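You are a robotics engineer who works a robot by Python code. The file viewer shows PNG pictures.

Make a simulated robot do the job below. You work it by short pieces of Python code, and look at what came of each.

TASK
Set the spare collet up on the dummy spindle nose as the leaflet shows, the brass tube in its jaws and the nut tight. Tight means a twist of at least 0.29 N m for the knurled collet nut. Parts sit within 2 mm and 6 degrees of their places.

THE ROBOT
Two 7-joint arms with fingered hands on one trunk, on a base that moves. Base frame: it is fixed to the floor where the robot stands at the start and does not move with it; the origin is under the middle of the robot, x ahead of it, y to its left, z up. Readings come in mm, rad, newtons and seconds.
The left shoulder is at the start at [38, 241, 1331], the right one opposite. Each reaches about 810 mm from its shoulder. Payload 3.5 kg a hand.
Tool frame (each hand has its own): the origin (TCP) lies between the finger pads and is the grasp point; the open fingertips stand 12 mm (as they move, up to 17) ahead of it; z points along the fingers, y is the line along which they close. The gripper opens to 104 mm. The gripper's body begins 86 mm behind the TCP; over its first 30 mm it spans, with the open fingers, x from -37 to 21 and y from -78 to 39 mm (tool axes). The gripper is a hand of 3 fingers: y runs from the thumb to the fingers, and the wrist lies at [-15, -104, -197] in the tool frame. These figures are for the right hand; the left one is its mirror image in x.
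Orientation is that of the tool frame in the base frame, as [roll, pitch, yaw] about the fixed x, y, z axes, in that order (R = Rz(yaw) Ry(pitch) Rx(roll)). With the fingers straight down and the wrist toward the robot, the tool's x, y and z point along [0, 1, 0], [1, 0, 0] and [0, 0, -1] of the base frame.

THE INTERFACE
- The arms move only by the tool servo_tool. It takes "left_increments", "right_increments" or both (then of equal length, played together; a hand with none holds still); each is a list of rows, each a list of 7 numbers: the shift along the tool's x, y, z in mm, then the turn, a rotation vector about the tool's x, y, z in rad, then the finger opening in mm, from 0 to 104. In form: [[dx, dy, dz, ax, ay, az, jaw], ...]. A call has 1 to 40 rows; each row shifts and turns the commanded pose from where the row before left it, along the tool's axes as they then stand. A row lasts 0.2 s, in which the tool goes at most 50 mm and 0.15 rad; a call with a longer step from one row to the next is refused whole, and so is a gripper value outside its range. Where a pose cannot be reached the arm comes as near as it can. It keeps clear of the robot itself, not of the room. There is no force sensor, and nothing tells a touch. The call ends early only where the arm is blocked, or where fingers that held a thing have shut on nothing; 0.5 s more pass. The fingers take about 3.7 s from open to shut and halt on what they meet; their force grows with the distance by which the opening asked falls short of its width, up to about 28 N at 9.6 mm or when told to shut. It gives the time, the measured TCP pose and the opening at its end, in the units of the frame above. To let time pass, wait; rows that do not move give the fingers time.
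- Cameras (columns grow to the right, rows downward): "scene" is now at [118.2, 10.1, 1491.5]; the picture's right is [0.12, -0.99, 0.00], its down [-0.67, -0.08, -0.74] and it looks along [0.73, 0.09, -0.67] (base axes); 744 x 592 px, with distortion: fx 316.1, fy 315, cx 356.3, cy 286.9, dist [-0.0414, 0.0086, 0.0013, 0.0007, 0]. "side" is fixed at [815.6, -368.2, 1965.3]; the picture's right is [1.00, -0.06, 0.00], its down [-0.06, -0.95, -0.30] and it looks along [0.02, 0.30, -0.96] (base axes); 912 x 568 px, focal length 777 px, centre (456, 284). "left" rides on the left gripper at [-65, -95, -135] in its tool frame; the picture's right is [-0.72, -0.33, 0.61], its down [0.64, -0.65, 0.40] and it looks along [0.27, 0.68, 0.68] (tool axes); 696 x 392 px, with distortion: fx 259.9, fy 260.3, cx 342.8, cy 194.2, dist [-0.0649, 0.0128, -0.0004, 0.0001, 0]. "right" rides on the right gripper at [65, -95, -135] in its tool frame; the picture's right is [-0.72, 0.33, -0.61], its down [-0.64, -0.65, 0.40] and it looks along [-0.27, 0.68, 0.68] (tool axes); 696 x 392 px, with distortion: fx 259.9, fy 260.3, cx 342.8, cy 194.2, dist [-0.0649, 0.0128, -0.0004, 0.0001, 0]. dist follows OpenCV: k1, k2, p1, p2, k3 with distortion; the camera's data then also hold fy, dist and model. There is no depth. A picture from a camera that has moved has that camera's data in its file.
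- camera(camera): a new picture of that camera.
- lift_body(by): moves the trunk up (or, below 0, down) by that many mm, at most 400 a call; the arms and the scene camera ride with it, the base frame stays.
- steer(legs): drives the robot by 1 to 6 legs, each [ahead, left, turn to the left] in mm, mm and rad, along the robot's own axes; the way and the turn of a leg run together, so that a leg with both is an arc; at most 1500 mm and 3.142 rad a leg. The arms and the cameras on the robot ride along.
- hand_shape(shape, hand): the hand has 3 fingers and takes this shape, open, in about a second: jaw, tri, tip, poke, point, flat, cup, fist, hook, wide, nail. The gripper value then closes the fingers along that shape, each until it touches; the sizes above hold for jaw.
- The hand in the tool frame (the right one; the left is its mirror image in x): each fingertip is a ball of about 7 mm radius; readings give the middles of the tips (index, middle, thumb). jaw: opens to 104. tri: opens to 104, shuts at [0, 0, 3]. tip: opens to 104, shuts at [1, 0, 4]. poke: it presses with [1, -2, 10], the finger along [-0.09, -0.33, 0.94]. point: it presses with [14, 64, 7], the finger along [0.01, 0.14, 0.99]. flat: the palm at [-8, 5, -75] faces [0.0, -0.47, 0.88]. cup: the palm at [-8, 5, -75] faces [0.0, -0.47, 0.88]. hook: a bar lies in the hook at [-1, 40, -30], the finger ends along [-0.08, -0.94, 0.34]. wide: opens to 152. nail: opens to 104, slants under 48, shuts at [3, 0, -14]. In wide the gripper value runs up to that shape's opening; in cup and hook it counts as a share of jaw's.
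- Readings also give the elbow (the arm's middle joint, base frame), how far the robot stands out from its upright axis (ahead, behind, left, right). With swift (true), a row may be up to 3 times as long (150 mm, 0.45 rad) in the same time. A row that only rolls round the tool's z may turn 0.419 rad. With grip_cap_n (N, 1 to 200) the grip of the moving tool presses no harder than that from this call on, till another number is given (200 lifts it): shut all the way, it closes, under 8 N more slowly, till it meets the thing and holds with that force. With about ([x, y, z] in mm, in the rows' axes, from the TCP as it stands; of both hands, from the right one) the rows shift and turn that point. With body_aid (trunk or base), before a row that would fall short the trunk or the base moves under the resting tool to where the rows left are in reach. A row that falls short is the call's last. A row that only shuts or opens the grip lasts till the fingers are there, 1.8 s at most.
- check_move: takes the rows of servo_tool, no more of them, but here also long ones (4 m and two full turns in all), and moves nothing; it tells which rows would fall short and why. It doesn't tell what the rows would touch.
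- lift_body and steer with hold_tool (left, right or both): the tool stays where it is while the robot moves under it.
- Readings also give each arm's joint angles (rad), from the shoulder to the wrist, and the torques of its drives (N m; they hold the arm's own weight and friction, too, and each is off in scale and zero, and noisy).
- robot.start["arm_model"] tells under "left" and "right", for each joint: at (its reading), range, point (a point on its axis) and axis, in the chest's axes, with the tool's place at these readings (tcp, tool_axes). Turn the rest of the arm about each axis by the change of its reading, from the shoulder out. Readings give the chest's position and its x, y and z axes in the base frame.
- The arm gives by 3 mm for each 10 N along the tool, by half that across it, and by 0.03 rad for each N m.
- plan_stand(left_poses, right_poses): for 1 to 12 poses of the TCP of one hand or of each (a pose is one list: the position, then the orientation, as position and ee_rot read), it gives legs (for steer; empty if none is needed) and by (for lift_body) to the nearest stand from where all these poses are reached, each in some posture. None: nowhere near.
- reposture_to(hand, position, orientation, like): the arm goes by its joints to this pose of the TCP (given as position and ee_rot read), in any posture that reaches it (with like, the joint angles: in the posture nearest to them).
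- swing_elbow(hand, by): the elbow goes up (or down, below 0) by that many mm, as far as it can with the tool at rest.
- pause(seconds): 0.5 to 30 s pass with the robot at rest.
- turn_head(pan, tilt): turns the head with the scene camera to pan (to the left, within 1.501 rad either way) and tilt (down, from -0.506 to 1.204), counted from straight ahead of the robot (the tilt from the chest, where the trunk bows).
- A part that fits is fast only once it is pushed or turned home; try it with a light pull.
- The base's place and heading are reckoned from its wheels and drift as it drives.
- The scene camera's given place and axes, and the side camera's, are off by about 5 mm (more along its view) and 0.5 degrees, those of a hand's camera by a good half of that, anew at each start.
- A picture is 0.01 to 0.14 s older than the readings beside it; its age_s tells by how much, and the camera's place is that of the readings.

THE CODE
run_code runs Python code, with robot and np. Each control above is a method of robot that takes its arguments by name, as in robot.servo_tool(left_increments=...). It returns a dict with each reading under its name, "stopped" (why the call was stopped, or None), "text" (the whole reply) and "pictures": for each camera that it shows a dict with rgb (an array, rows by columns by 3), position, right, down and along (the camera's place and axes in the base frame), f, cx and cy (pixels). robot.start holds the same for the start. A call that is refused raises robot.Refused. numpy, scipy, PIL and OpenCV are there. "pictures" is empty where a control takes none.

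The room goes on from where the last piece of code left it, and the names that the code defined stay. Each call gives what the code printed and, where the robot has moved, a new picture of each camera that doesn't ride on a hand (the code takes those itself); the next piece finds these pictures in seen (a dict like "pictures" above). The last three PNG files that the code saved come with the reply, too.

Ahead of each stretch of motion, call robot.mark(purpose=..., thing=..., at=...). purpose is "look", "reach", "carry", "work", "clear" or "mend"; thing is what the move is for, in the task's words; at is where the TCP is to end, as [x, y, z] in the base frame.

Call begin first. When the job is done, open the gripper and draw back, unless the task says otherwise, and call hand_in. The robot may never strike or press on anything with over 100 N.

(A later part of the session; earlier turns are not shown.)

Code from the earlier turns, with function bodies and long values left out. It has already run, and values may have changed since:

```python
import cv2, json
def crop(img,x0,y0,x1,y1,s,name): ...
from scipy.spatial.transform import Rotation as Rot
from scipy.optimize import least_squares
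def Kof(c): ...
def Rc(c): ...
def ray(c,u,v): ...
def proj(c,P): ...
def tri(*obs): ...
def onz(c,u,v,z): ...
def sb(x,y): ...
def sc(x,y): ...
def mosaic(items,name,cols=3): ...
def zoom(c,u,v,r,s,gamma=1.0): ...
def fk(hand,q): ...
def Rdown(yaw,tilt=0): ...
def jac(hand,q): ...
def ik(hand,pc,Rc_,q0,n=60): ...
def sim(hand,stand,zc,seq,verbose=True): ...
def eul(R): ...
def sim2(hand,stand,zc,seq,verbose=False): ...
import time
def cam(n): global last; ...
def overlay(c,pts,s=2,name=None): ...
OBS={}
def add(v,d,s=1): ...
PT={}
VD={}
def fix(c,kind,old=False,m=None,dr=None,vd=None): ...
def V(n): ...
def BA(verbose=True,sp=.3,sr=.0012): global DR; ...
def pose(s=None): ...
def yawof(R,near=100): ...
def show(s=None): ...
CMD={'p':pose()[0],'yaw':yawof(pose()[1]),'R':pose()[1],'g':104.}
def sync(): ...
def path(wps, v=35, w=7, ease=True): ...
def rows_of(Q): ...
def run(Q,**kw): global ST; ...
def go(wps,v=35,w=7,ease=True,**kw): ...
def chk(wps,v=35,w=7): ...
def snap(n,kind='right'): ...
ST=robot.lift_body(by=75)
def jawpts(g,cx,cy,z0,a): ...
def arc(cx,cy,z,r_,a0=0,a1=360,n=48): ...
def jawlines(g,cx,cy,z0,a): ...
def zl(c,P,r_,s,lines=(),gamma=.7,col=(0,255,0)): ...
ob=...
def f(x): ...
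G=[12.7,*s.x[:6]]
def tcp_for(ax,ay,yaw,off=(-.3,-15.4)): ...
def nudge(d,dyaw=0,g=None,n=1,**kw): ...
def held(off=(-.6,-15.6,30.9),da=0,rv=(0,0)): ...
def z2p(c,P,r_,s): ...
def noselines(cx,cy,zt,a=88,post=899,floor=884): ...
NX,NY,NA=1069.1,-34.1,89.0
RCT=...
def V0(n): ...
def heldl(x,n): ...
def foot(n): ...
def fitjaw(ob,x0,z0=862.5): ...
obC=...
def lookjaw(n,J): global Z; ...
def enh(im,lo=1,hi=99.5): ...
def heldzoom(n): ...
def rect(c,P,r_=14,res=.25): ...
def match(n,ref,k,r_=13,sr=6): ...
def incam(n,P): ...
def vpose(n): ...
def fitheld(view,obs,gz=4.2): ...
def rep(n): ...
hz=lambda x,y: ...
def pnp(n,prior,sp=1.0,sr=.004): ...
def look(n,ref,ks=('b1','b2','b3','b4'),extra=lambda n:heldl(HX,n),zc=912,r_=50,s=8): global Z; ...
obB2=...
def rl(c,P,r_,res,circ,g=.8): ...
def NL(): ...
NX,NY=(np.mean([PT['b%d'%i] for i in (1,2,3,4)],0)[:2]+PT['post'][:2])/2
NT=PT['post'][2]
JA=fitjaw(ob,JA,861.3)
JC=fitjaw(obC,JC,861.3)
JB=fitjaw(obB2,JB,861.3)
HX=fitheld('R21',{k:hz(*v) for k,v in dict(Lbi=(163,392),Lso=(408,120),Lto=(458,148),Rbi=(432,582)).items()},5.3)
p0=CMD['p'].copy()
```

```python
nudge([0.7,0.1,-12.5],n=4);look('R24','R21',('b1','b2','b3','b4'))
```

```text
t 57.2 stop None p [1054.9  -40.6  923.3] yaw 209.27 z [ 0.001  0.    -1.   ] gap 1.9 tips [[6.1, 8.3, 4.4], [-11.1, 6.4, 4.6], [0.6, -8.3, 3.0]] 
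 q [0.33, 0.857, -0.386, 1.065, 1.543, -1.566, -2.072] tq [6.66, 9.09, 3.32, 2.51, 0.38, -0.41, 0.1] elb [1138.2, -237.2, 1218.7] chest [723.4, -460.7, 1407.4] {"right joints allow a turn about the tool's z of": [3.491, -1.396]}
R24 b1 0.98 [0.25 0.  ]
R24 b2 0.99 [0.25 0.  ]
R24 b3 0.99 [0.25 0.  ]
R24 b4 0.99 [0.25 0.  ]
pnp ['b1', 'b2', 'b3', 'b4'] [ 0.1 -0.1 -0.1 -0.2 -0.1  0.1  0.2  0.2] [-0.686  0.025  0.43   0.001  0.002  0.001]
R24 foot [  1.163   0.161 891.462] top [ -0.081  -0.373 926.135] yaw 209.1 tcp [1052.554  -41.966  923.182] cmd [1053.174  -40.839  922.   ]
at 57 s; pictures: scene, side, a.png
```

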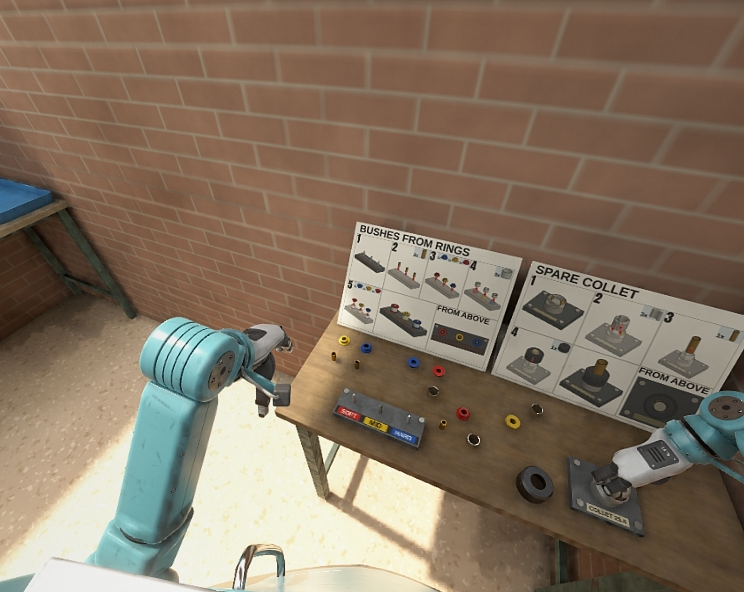

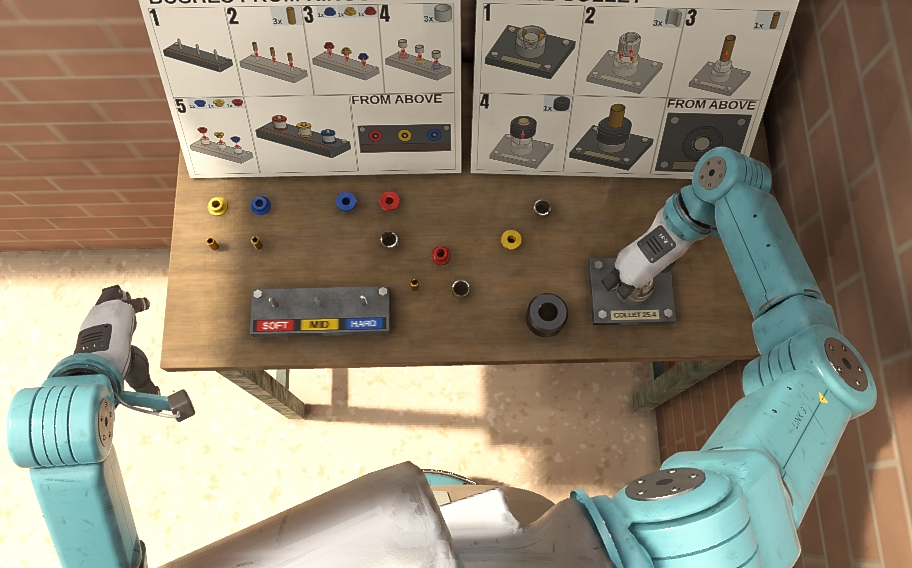

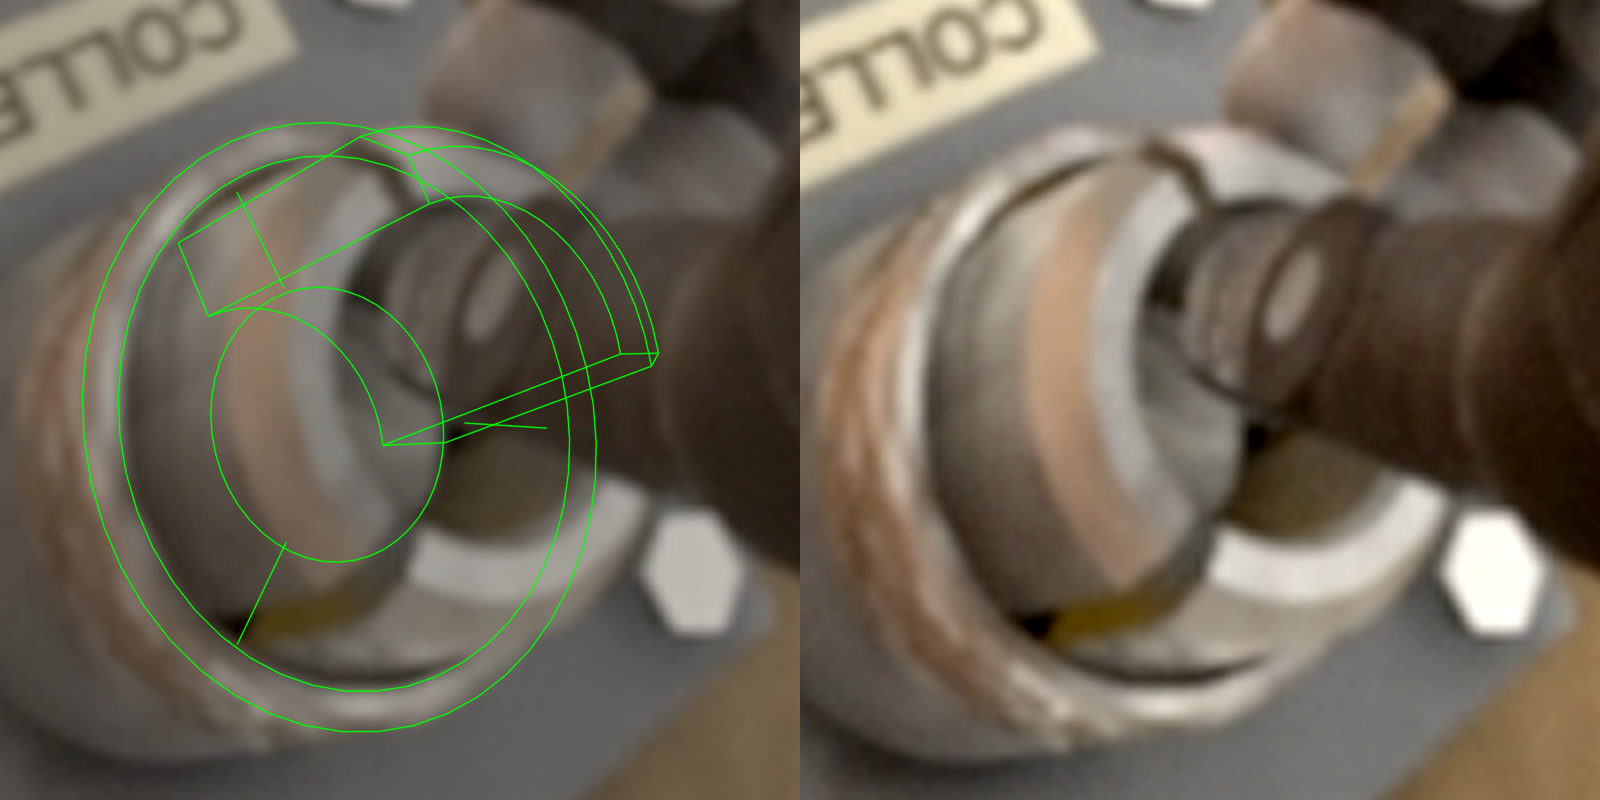

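```python
robot.mark(purpose='clear',thing='third collet jaw',at=[1053,-41,955])
nudge([0,0,0],g=12)
TB=PT['tube'].copy();x,y=tcp_for(TB[0],TB[1],89,(-1.8,0));x+=2;y-=2;p0=CMD['p']
wp=[(p0[0],p0[1],950,CMD['yaw'],12,13),(p0[0]+25,p0[1]+15,962,170,22,35),(x-3,y-5,960,93,42,40),(x,y,948,89,44,12)]
t_=robot.check_move(right_increments=rows_of(path(wp+[(x,y,917,89,40,12)],w=8)))['text'];print(t_);assert 'every row' in t_
robot.mark(purpose='reach',thing='brass tube',at=[x,y,948])
go(wp,w=8)
time.sleep(.3);c=snap('R25');_=overlay(c,list(PT.values()),2,'c.png')
def cyl(P,R_,h,ax=(0,0,1)):
    ax=np.array(ax,float);M=Rot.align_vectors([ax],[[0,0,1]])[0].as_matrix();return [arc(0,0,z,R_)@M.T+P for z in (0,h)]
mosaic([zl(c,TB-[0,0,25],50,8,cyl(TB,12.7,-65)),zl(c,TB-[0,0,25],50,8)],'a.png',2)
def side(n):
    snap(n,'side');VD[n]=VD['S'];return V(n)
cs=side('S4');mosaic([zl(cs,[NX,NY,905],28,14,sum([jawlines(G,NX,NY,891,NA+k)[2:4] for k in (0,120,240)],[])),zl(cs,[NX,NY,905],28,14)],'b.png',2)
```

```text
t 58.4 stop None p [1054.9  -40.6  923.6] yaw 209.27 z [ 0.001  0.    -1.   ] gap 10.6 tips [[7.0, 12.8, 4.2], [-11.1, 12.5, 4.2], [-0.3, -14.0, 3.8]] 
 q [0.33, 0.857, -0.386, 1.066, 1.543, -1.566, -2.072] tq [6.77, 9.57, 3.0, 2.46, 0.41, -0.5, 0.12] elb [1139.5, -237.5, 1221.7] chest [723.4, -460.7, 1407.4] {"right joints allow a turn about the tool's z of": [3.491, -1.396]}
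every row is in reach
right fingertips at the last pose, as now bent (base frame): [[1173.0, 101.0, 914.0], [1191.0, 100.0, 914.0], [1179.0, 73.0, 915.0]]
t 62.8 stop None p [1179.2   87.5  949.2] yaw 89.28 z [-0.001 -0.001 -1.   ] gap 42.4 tips [[5.6, 28.4, 4.5], [-11.1, 28.9, 4.4], [-0.8, -29.5, 3.5]] 
 q [0.045, 0.93, -0.059, 1.232, 0.934, -0.702, 0.052] tq [4.9, 11.76, 4.06, 2.66, 0.11, 0.66, 0.07] elb [1175.9, -284.0, 1224.8] chest [722.6, -460.0, 1405.8] {"right joints allow a turn about the tool's z of": [1.92, -0.873]}
at 63 s; pictures: scene, side, c.png, a.png, b.png
```

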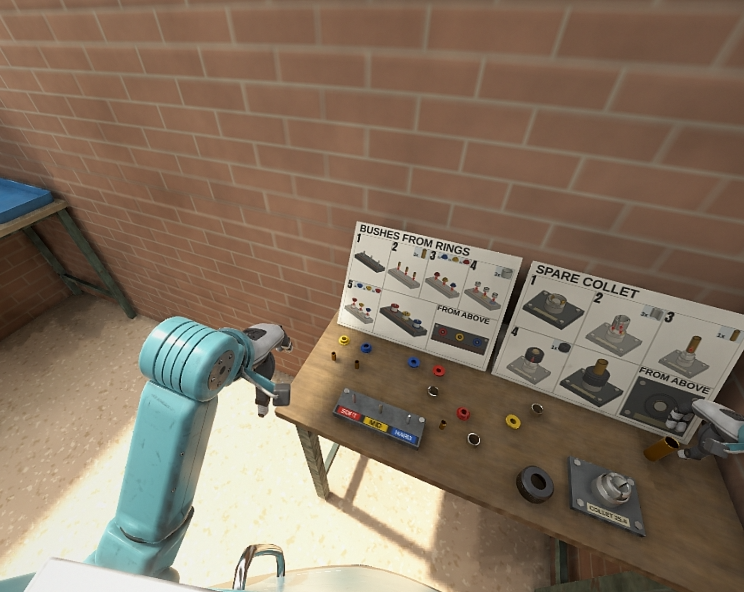

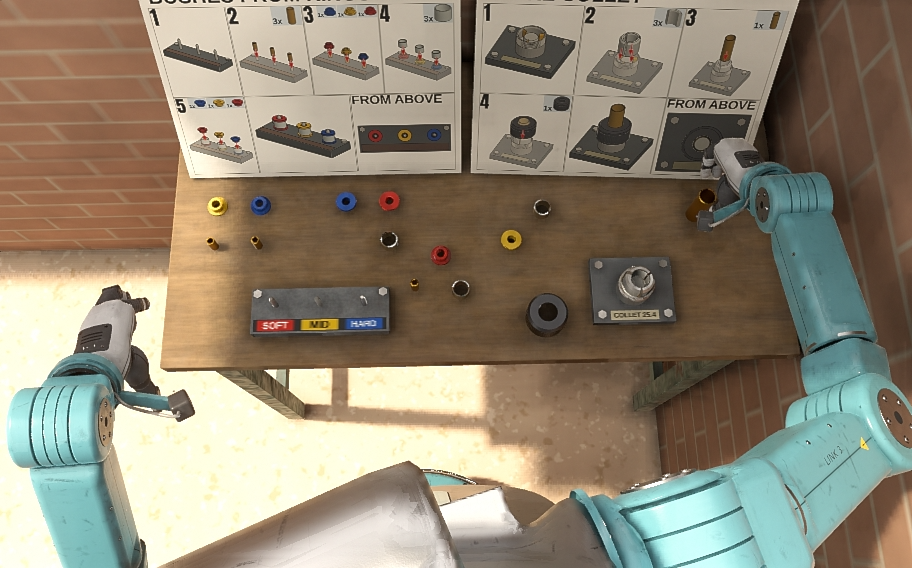

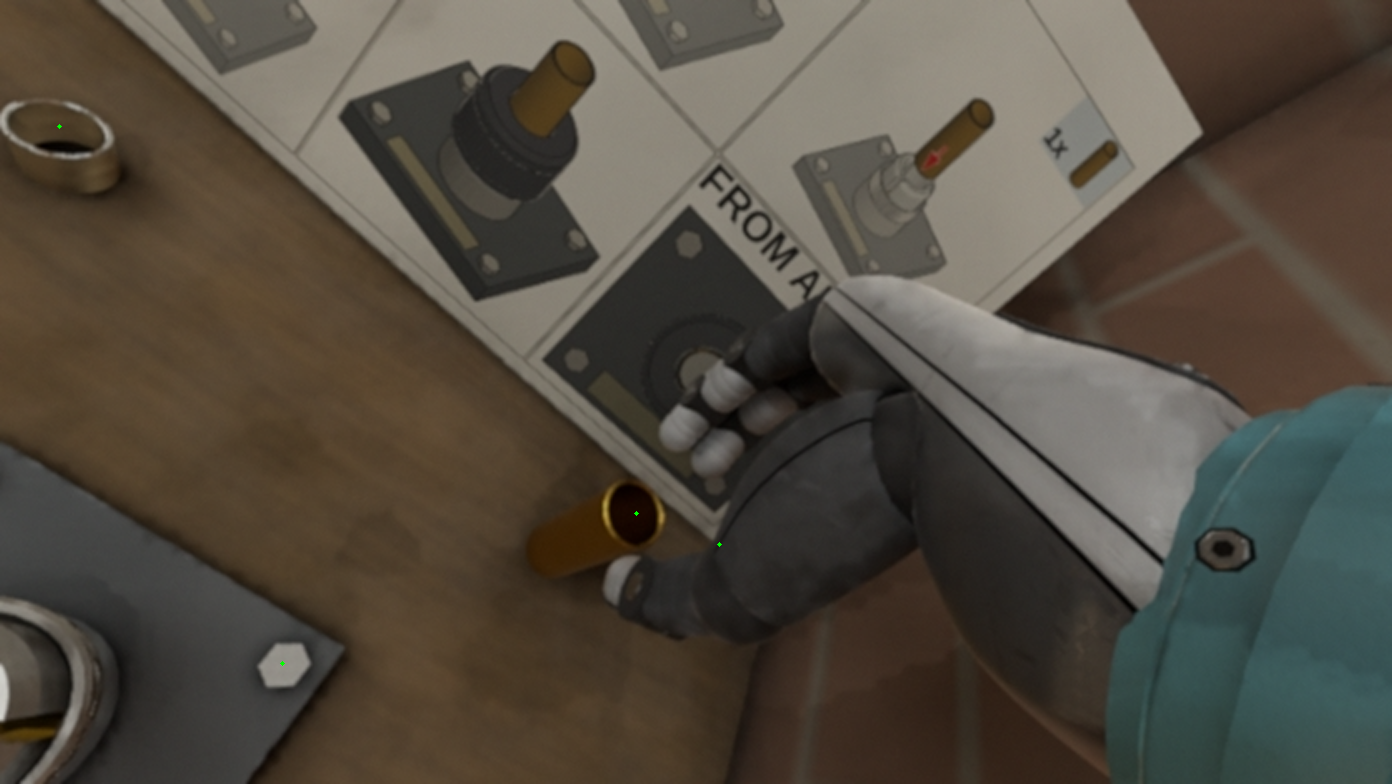

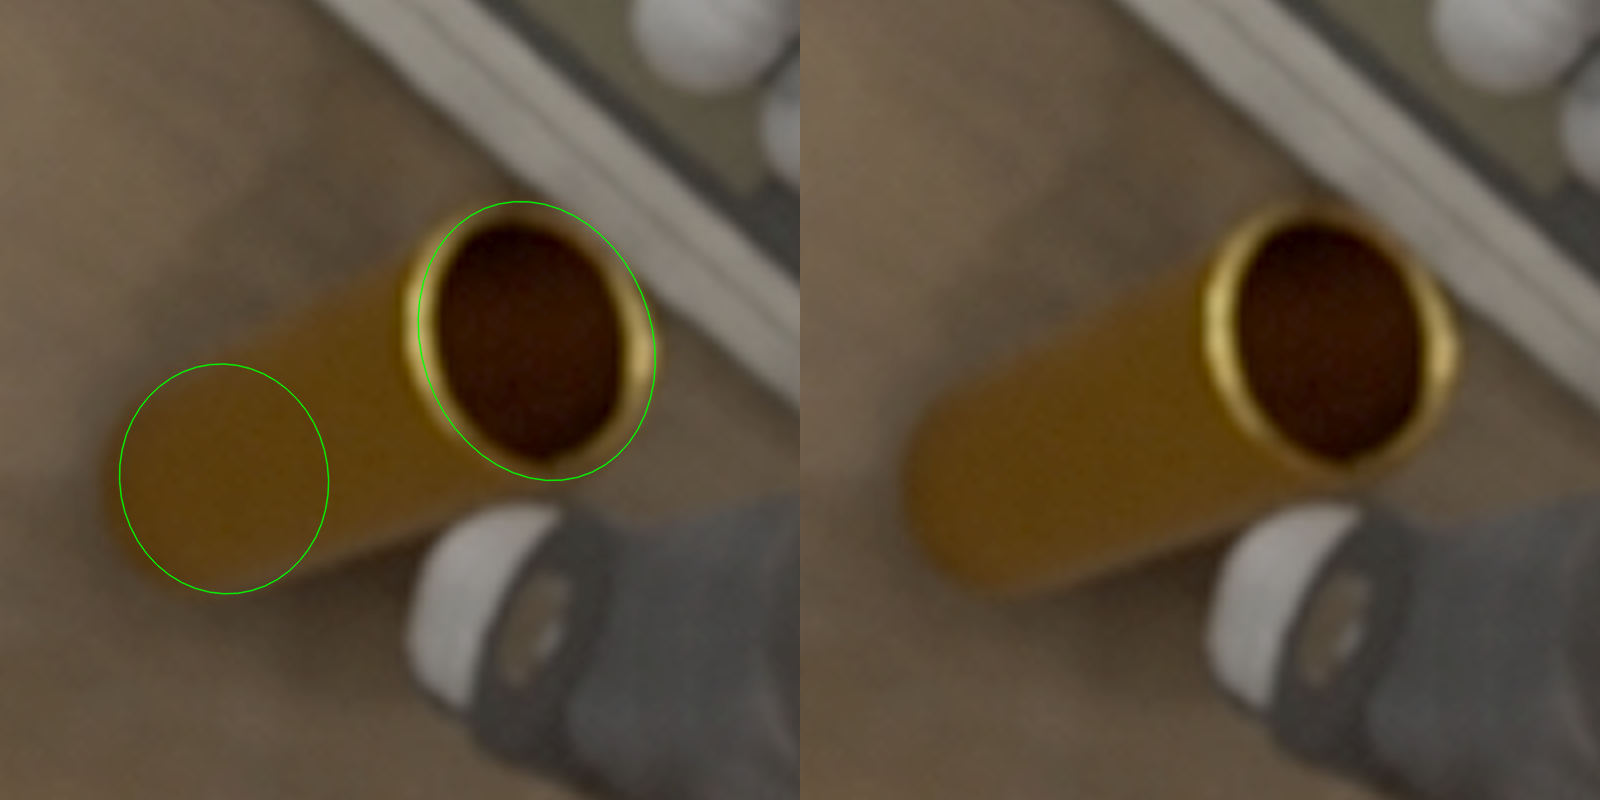

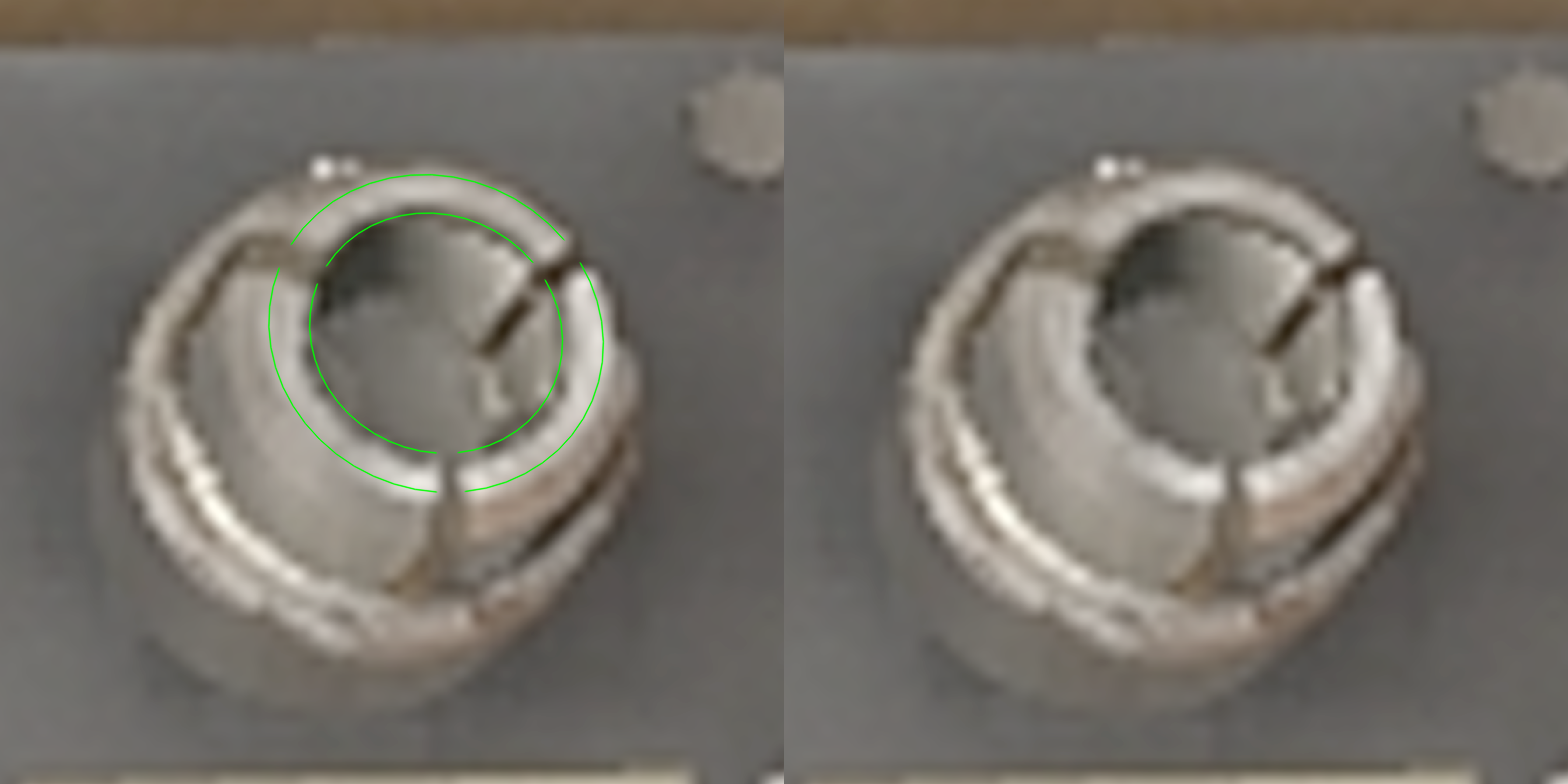

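```python
Z=z2p(V('R25'),TB-[0,0,25],50,8);OBS[('R25','tube')]=Z(531,342);add('R25',dict(ring2=(58,128)),2);match('R25','R21','b2',8)
pnp('R25',np.zeros(6),1.2,.005)
x,y=tcp_for(TB[0],TB[1],89,(-1.8,0));off=vpose('R25')[0]-CMD['p'];print(off,x-off[0],y-off[1],CMD['p'])
robot.mark(purpose='reach',thing='brass tube',at=[x,y,918])
go([(x-off[0]-.8,y-off[1],935,89,42),(x-off[0]-.8,y-off[1],918-off[2],89,34)],v=10)
time.sleep(.3);snap('R26');VD['R26']=VD['R25'].copy()
for k,r_ in (('tube',13),('ring2',13),('b2',8)): match('R26','R25',k,r_)
pnp('R26',VD['R25']);c=V('R26');print(RCT@incam('R26',TB)+[65,-95,-135])
mosaic([zl(c,TB-[0,0,25],50,8,cyl(TB,12.7,-65)),zl(c,TB-[0,0,25],50,8)],'a.png',2)
```

```text
R25 b2 0.99 [ 0.5  -0.25]
pnp ['tube', 'ring2', 'b2'] [ 0.3 -0.1 -0.   0.1 -0.2 -0.1] [ 0.14  -1.313 -1.177 -0.003  0.003 -0.001]
[-1.172  3.789  1.097] 1178.3608773472617 84.68530416240992 [1179.189   86.475  948.   ]
t 64.3 stop None p [1177.5   85.2  918.6] yaw 89.28 z [-0.001 -0.001 -1.   ] gap 34.3 tips [[5.3, 23.6, 4.5], [-11.0, 24.8, 3.8], [-0.9, -24.9, 2.6]] 
 q [0.08, 0.874, -0.094, 1.131, 0.942, -0.635, -0.019] tq [5.21, 11.34, 3.67, 3.13, 0.0, 0.55, 0.17] elb [1163.5, -280.8, 1212.5] chest [722.7, -460.0, 1405.8] {"right joints allow a turn about the tool's z of": [1.92, -0.698]}
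R26 tube 0.98 [1.25 1.75]
R26 ring2 0.51 [-0.25  1.5 ]
R26 b2 0.99 [0.25 0.5 ]
pnp ['tube', 'b2'] [-0.1  0.1  0.  -0. ] [-0.757 -0.781 -0.557 -0.004  0.002  0.   ]
[-1.698  1.265 -7.945]
at 64 s; pictures: scene, side, a.png
```

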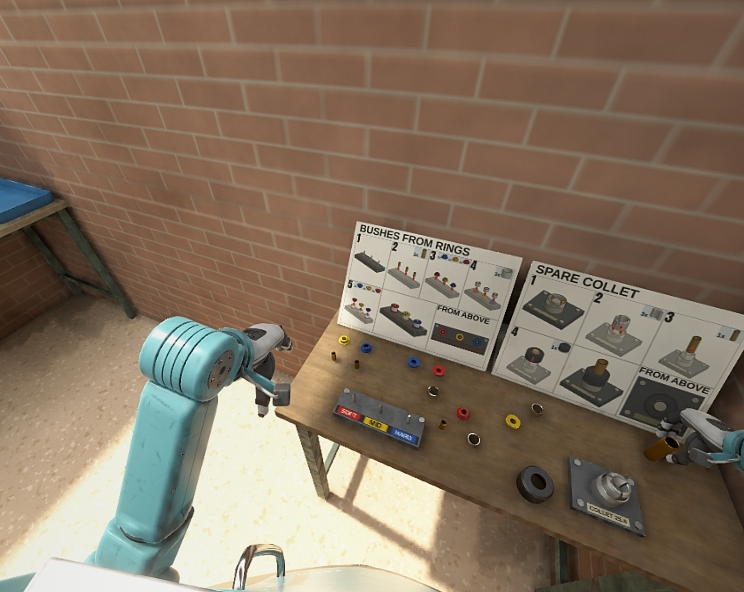

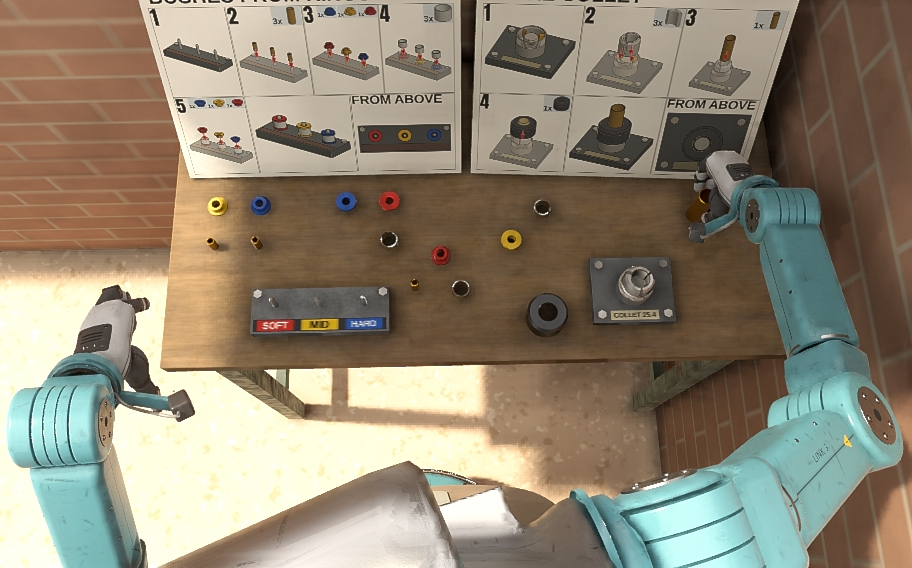

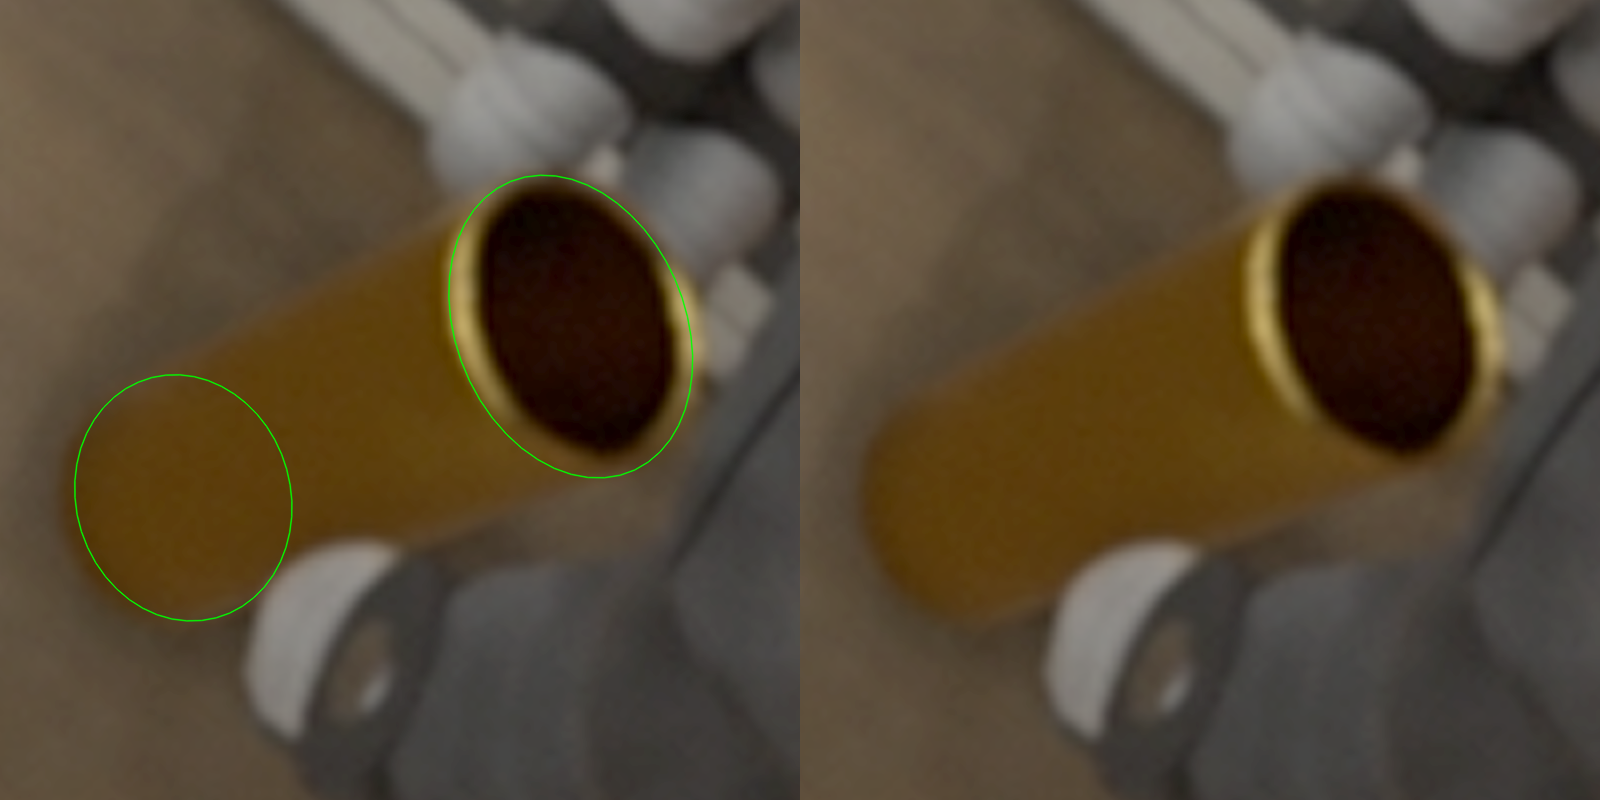

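```python
from scipy.ndimage import map_coordinates,gaussian_filter
def chan(c):
    a=c['rgb'].astype(float);return gaussian_filter((a[...,0]-a[...,2])/(a.sum(2)+10),.5)
def edges(c,ch,P,N,w=3.5,sign=-1):
    # P: 3D points, N: 3D outward directions -> edge pixels, normals, strength
    uv=proj(c,P);n=proj(c,P+N*.5)-uv;n/=np.linalg.norm(n,axis=1)[:,None];return edges2(ch,uv,n,w,sign)
def edges2(ch,uv,n,w,sign):
    t=np.arange(-w,w+.01,.1);X=uv[:,None]+n[:,None]*t[None,:,None];pr=map_coordinates(ch,[X[...,1],X[...,0]],order=3);g=np.gradient(pr,axis=1)*10;g=np.abs(g) if sign==0 else g*sign
    i=g.argmax(1);return uv+n*t[i][:,None],n,g.max(1)*((i>1)&(i<len(t)-2))
def hull(c,B,ax,L,R_):
    uv=proj(c,np.vstack(cyl(B,R_,L,ax)));return uv[cv2.convexHull(uv.astype(np.float32),returnPoints=False)[:,0]]
def sil(c,B,ax,L,R_,w=3.5,th=.02,sel=None):
    h=hull(c,B,ax,L,R_);h=np.vstack([h,h[:1]]);d=np.r_[0,np.cumsum(np.linalg.norm(np.diff(h,axis=0),axis=1))];t=np.arange(.5,d[-1]-.5,1.5)
    f=lambda t:np.stack([np.interp(t,d,h[:,0]),np.interp(t,d,h[:,1])],1);uv=f(t);tg=f(t+.4)-f(t-.4);n=np.stack([tg[:,1],-tg[:,0]],1);n/=np.linalg.norm(n,axis=1)[:,None];n*=np.sign(((uv-h.mean(0))*n).sum(1))[:,None]
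    e,n,g=edges2(chan(c),uv,n,w,-1);return e[g>th]
def sdist(h,e):
    a=h;b=np.roll(h,-1,0);t=b-a;k=np.linalg.norm(t,axis=1)>1e-6;a=a[k];t=t[k];n=np.stack([t[:,1],-t[:,0]],1);n/=np.linalg.norm(n,axis=1)[:,None];n*=np.sign(((a-h.mean(0))*n).sum(1))[:,None]
    return (e@n.T-(a*n).sum(1)).max(1)
vs=['R13','R17','R25','R26','S'];B0=TB-[0,0,65];E={v:sil(V(v),B0,(0,0,1),65,12.7) for v in vs}
f=lambda x:np.concatenate([sdist(hull(V(v),x[:3],(0,0,1),x[3],12.7),E[v])-x[4] for v in vs])
s=least_squares(f,[*B0,65,0],loss='cauchy',f_scale=.5);print(s.x,np.median(np.abs(s.fun)),{v:len(E[v]) for v in vs})
mosaic([zl(V(v),TB-[0,0,30],50,5,cyl(s.x[:3],12.7,s.x[3])) for v in vs[:4]]+[zl(V('S'),TB-[0,0,30],25,10,cyl(s.x[:3],12.7,s.x[3]))],'a.png',3);TF=s.x
```

```text
[1178.143   87.714  858.052   68.441   -1.213] 0.34837395770592394 {'R13': 139, 'R17': 171, 'R25': 117, 'R26': 128, 'S': 63}
at 64 s; pictures: a.png
```

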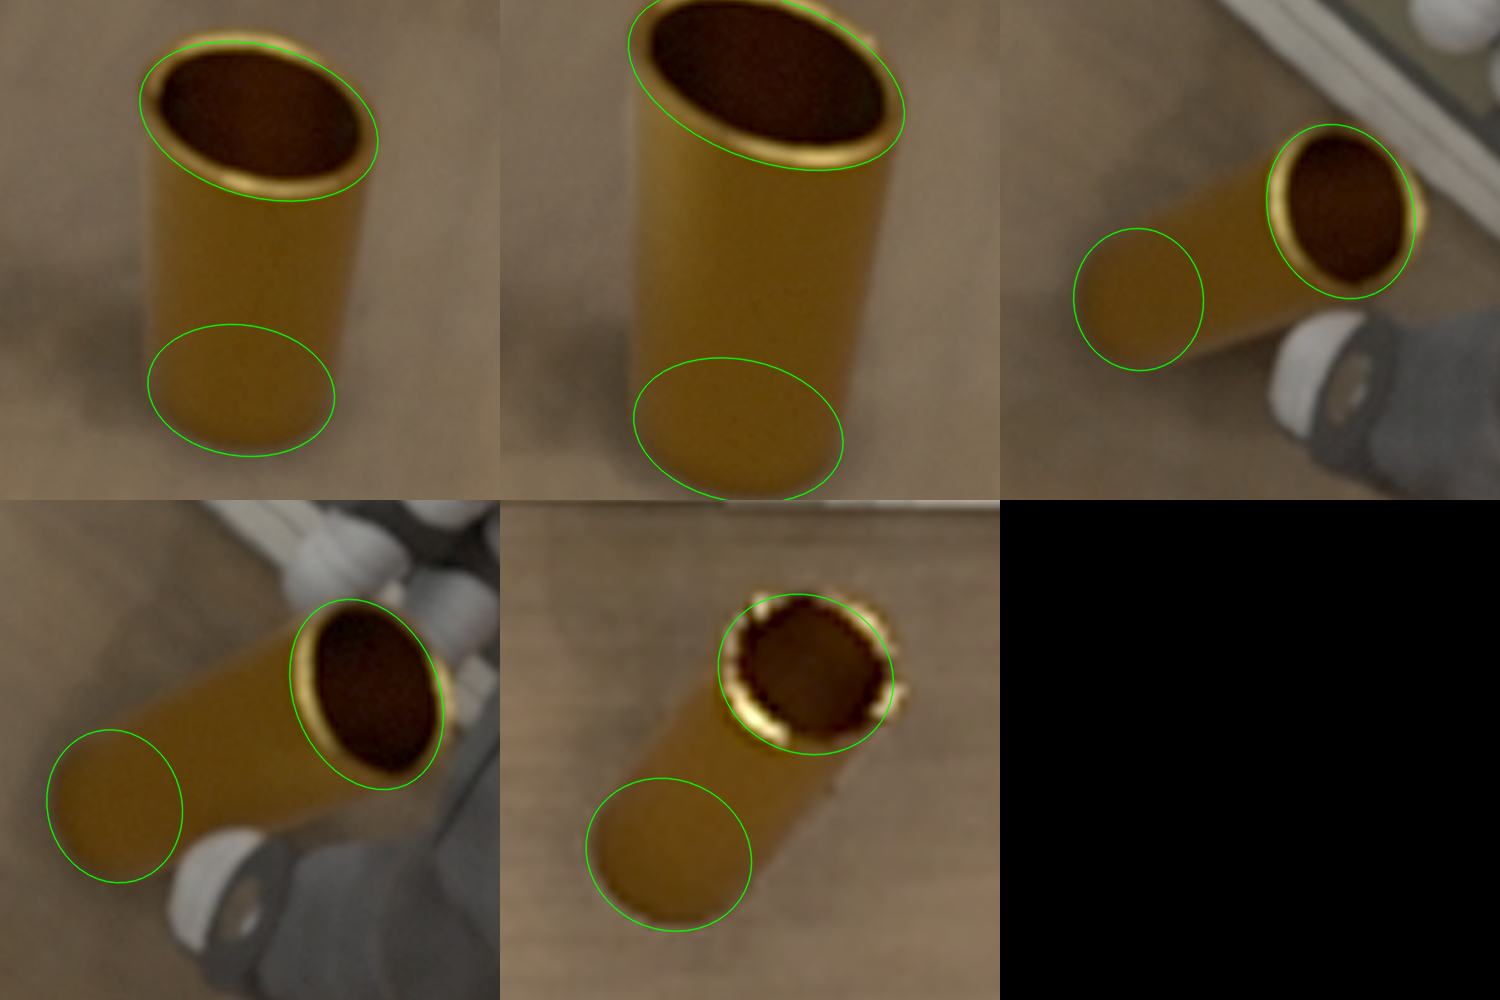

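```python
x4,y4=tcp_for(NX,NY,150,(-1.7,0));x4+=1;y4-=1.5
p0=CMD['p'].copy();wp=[(p0[0],p0[1],950,89,0,15),(p0[0]-15,p0[1]-15,1000,100,0,30),(x4+5,y4+5,1008,147,0,35),(x4,y4,995,150,0,10)]
g_=CMD['g'];CMD['g']=0;t_=robot.check_move(right_increments=rows_of(path(wp+[(x4,y4,958,150,0,12)],w=8)))['text'];CMD['g']=g_;print(t_);assert 'every row' in t_
nudge([0,0,0],g=0,grip_cap_n=7);assert 15<ST['right_finger_gap']<28
snap('R27')
robot.mark(purpose='carry',thing='brass tube',at=[x4,y4,960])
go(wp,w=8)
time.sleep(.3);c=snap('R28');_=overlay(c,list(PT.values()),2,'c.png')
for k,ref,r_ in (('b1','R21',8),('b2','R21',8),('b3','R21',8),('b4','R21',8)): match('R28',ref,k,r_)
pnp('R28',np.zeros(6),1.0,.004);c=V('R28');cs=side('S5')
p_,R=vpose('R28');B=p_+R@[-1.7,0,58.5];print(B-[NX,NY,0])
JT=925.5;RING=lambda:[arc(NX,NY,JT,13.3),arc(NX,NY,JT,17.3)]
mosaic([zl(c,B,50,8,cyl(B,12.7,68)+RING()),zl(c,B,50,8),zl(cs,B,28,14,cyl(B,12.7,68)+RING()),zl(cs,B,28,14)],'a.png',2)
```

```text
every row is in reach
right fingertips at the last pose, as now bent (base frame): [[1045.0, -28.0, 955.0], [1054.0, -13.0, 955.0], [1090.0, -47.0, 956.0]]
t 65.9 stop None p [1177.5   85.1  918.5] yaw 89.28 z [-0.001 -0.001 -1.   ] gap 16.1 tips [[5.7, 15.1, 4.9], [-10.7, 13.5, 3.6], [0.2, -19.0, 2.9]] 
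 q [0.08, 0.874, -0.094, 1.131, 0.942, -0.635, -0.019] tq [5.71, 10.77, 3.94, 3.0, 0.04, 0.62, 0.11] elb [1163.5, -280.8, 1212.5] chest [722.7, -459.9, 1405.8] {"right joints allow a turn about the tool's z of": [1.92, -0.698]}
t 68.9 stop None p [1068.3  -34.2  996.8] yaw 150.14 z [ 0.002  0.002 -1.   ] gap 16.2 tips [[6.3, 14.3, 5.2], [-10.7, 13.5, 3.6], [0.2, -19.0, 2.9]] 
 q [-0.408, 1.114, 0.136, 1.679, 1.665, -0.885, -1.016] tq [3.67, 9.81, 4.59, 2.07, 0.47, 0.14, 0.08] elb [1219.4, -333.9, 1275.6] chest [723.5, -460.7, 1406.8] {"right joints allow a turn about the tool's z of": [5.061, -2.618]}
R28 b1 0.99 [-1.25  0.25]
R28 b2 0.98 [-0.5  0. ]
R28 b3 0.99 [-0.5  -0.25]
R28 b4 0.98 [-1.25  0.  ]
pnp ['b1', 'b2', 'b3', 'b4'] [-0.   0.1 -0.1 -0.1  0.1 -0.   0.1  0.1] [-0.149  0.651  0.885 -0.002 -0.     0.   ]
[ -0.914  -0.13  936.86 ]
at 69 s; pictures: scene, side, c.png, a.png
```

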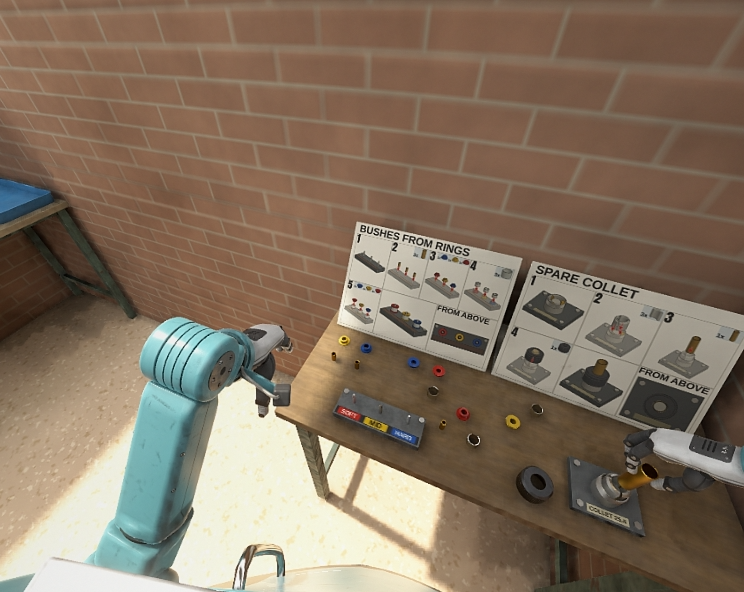

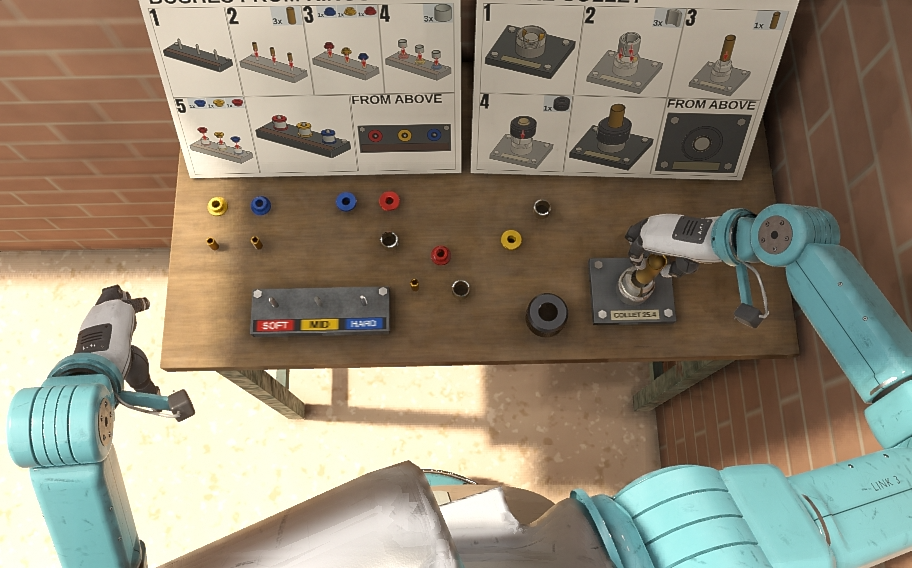

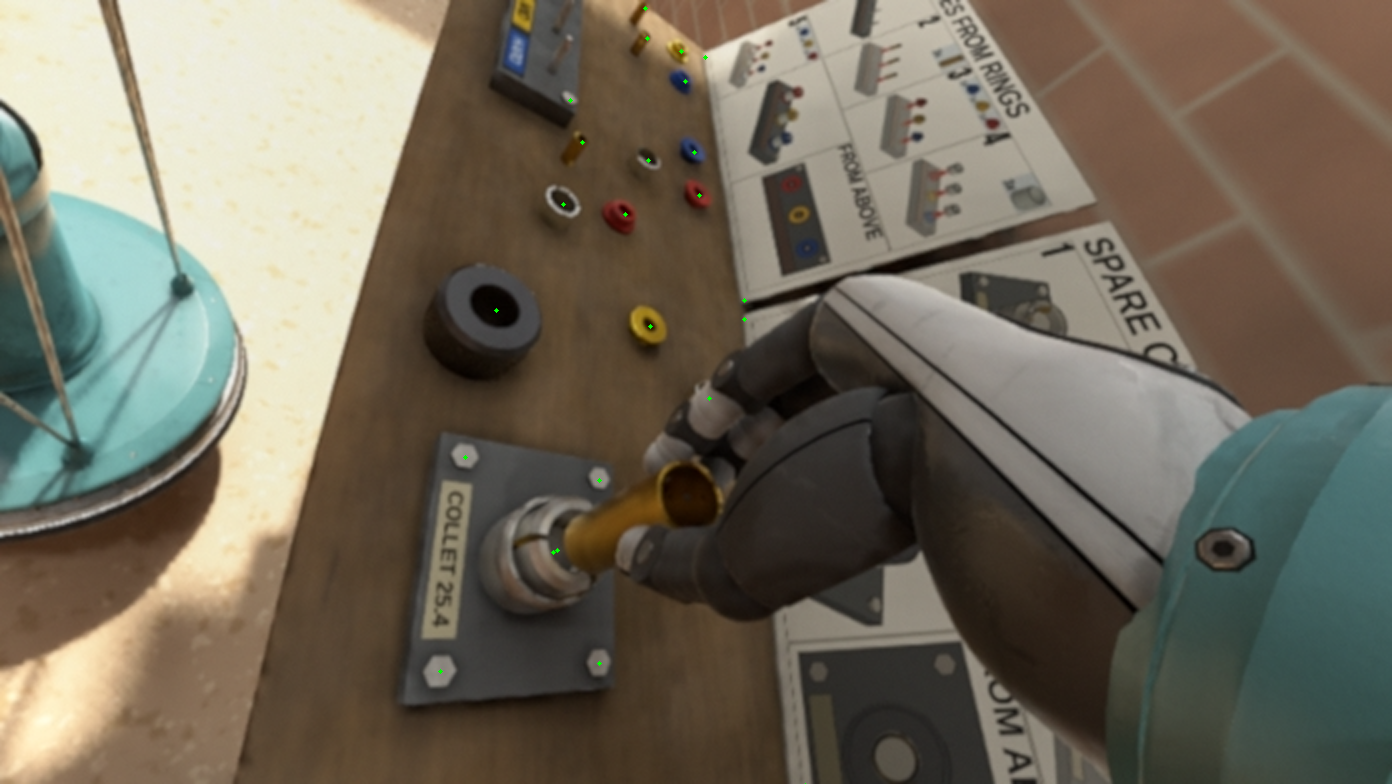

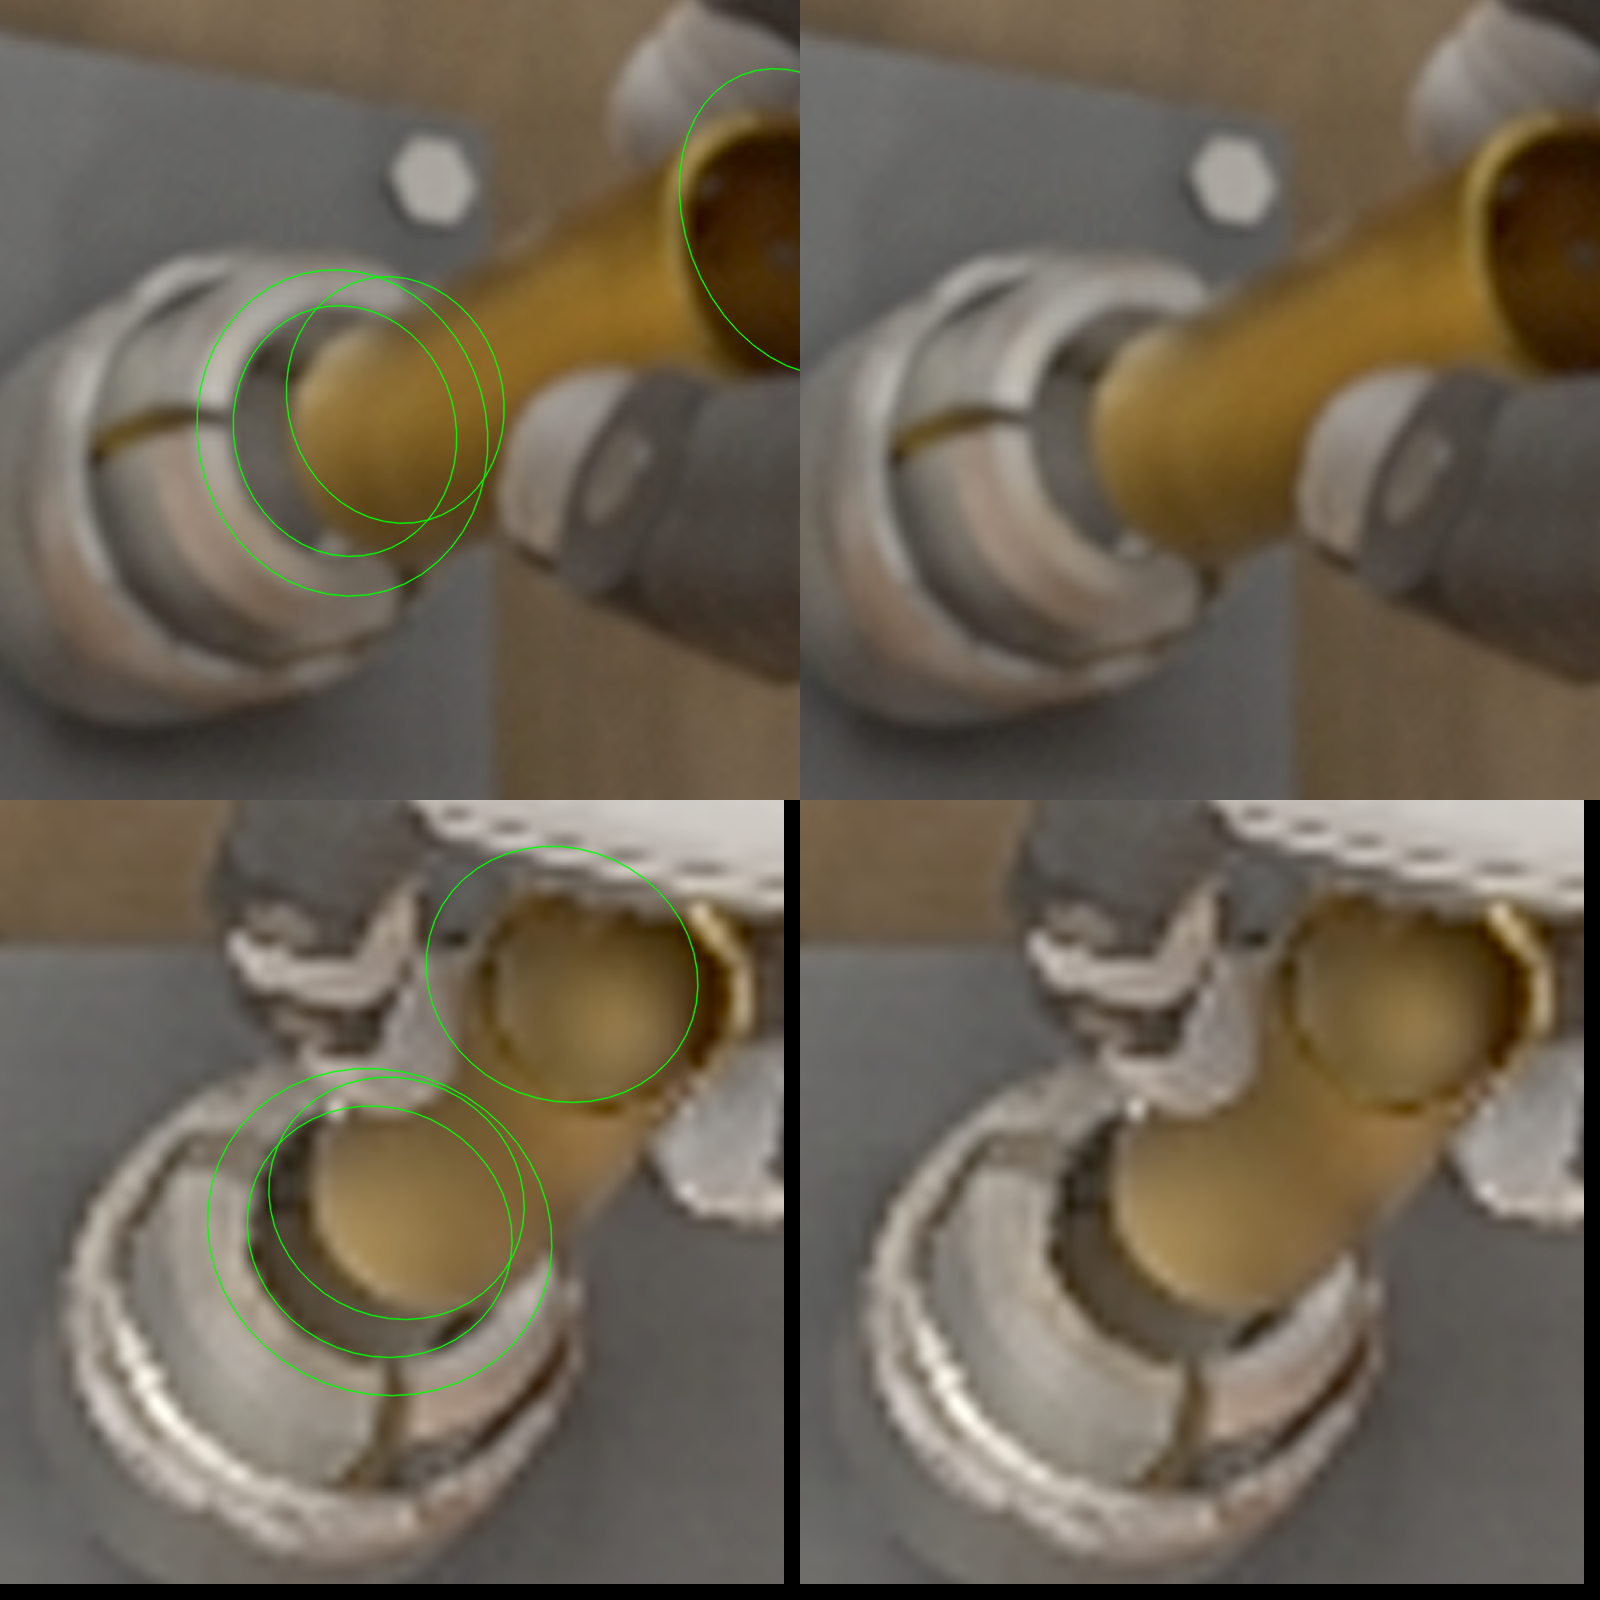

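```python
Z=z2p(c,B,50,8);ZS=z2p(cs,B,28,14)
eS={'R28':np.array([Z(*q) for q in [(330,340),(300,385),(291,430),(298,480),(325,522),(370,553),(410,560),(430,288),(500,245),(600,190),(470,545)]]),'S5':np.array([ZS(*q) for q in [(325,335),(310,385),(322,440),(360,488),(420,512),(470,510),(570,425),(640,345)]])}
eT={'R28':np.array([Z(*q) for q in [(660,230),(700,128),(745,112),(690,340)]]),'S5':np.array([ZS(*q) for q in [(753,200),(735,130),(476,180),(515,283),(610,322)]])}
def axv(x): a=np.array([x[3],x[4],1]);return a/np.linalg.norm(a)
f=lambda x:np.concatenate([sdist(hull(V(v),x[:3],axv(x),x[5],12.7),eS[v]) for v in eS]+[sdist(hull(V(v),x[:3]+axv(x)*x[5],axv(x),.01,12.7),eT[v]) for v in eT]+[[(x[5]-68)*.3]])
s=least_squares(f,[*B,0,0,68],x_scale=[1,1,1,.02,.02,1]);TX=s.x;print(TX-[NX,NY,0,0,0,0],s.fun.round(1))
p_,R=vpose('R28');TBt=R.T@(TX[:3]-p_);TAt=R.T@axv(TX);print(TBt,TAt)
mosaic([zl(c,B+[0,0,20],50,8,cyl(TX[:3],12.7,TX[5],axv(TX))),zl(cs,B,28,14,cyl(TX[:3],12.7,TX[5],axv(TX)))],'a.png',2)
```

```text
[  3.014   0.742 936.991   0.004  -0.045  68.752] [-0.  -0.   0.   0.2 -0.1 -0.2 -0.4 -0.7 -0.3 -0.3 -0.3 -0.5 -0.2  0.1  0.3  0.3  0.2 -0.4 -0.7  0.1  0.7 -0.1 -0.1  0.5  0.6 -0.   0.3  0.1  0.2]
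[-4.427 -2.959 58.372] [ 0.036 -0.026 -0.999]
at 69 s; pictures: a.png
```

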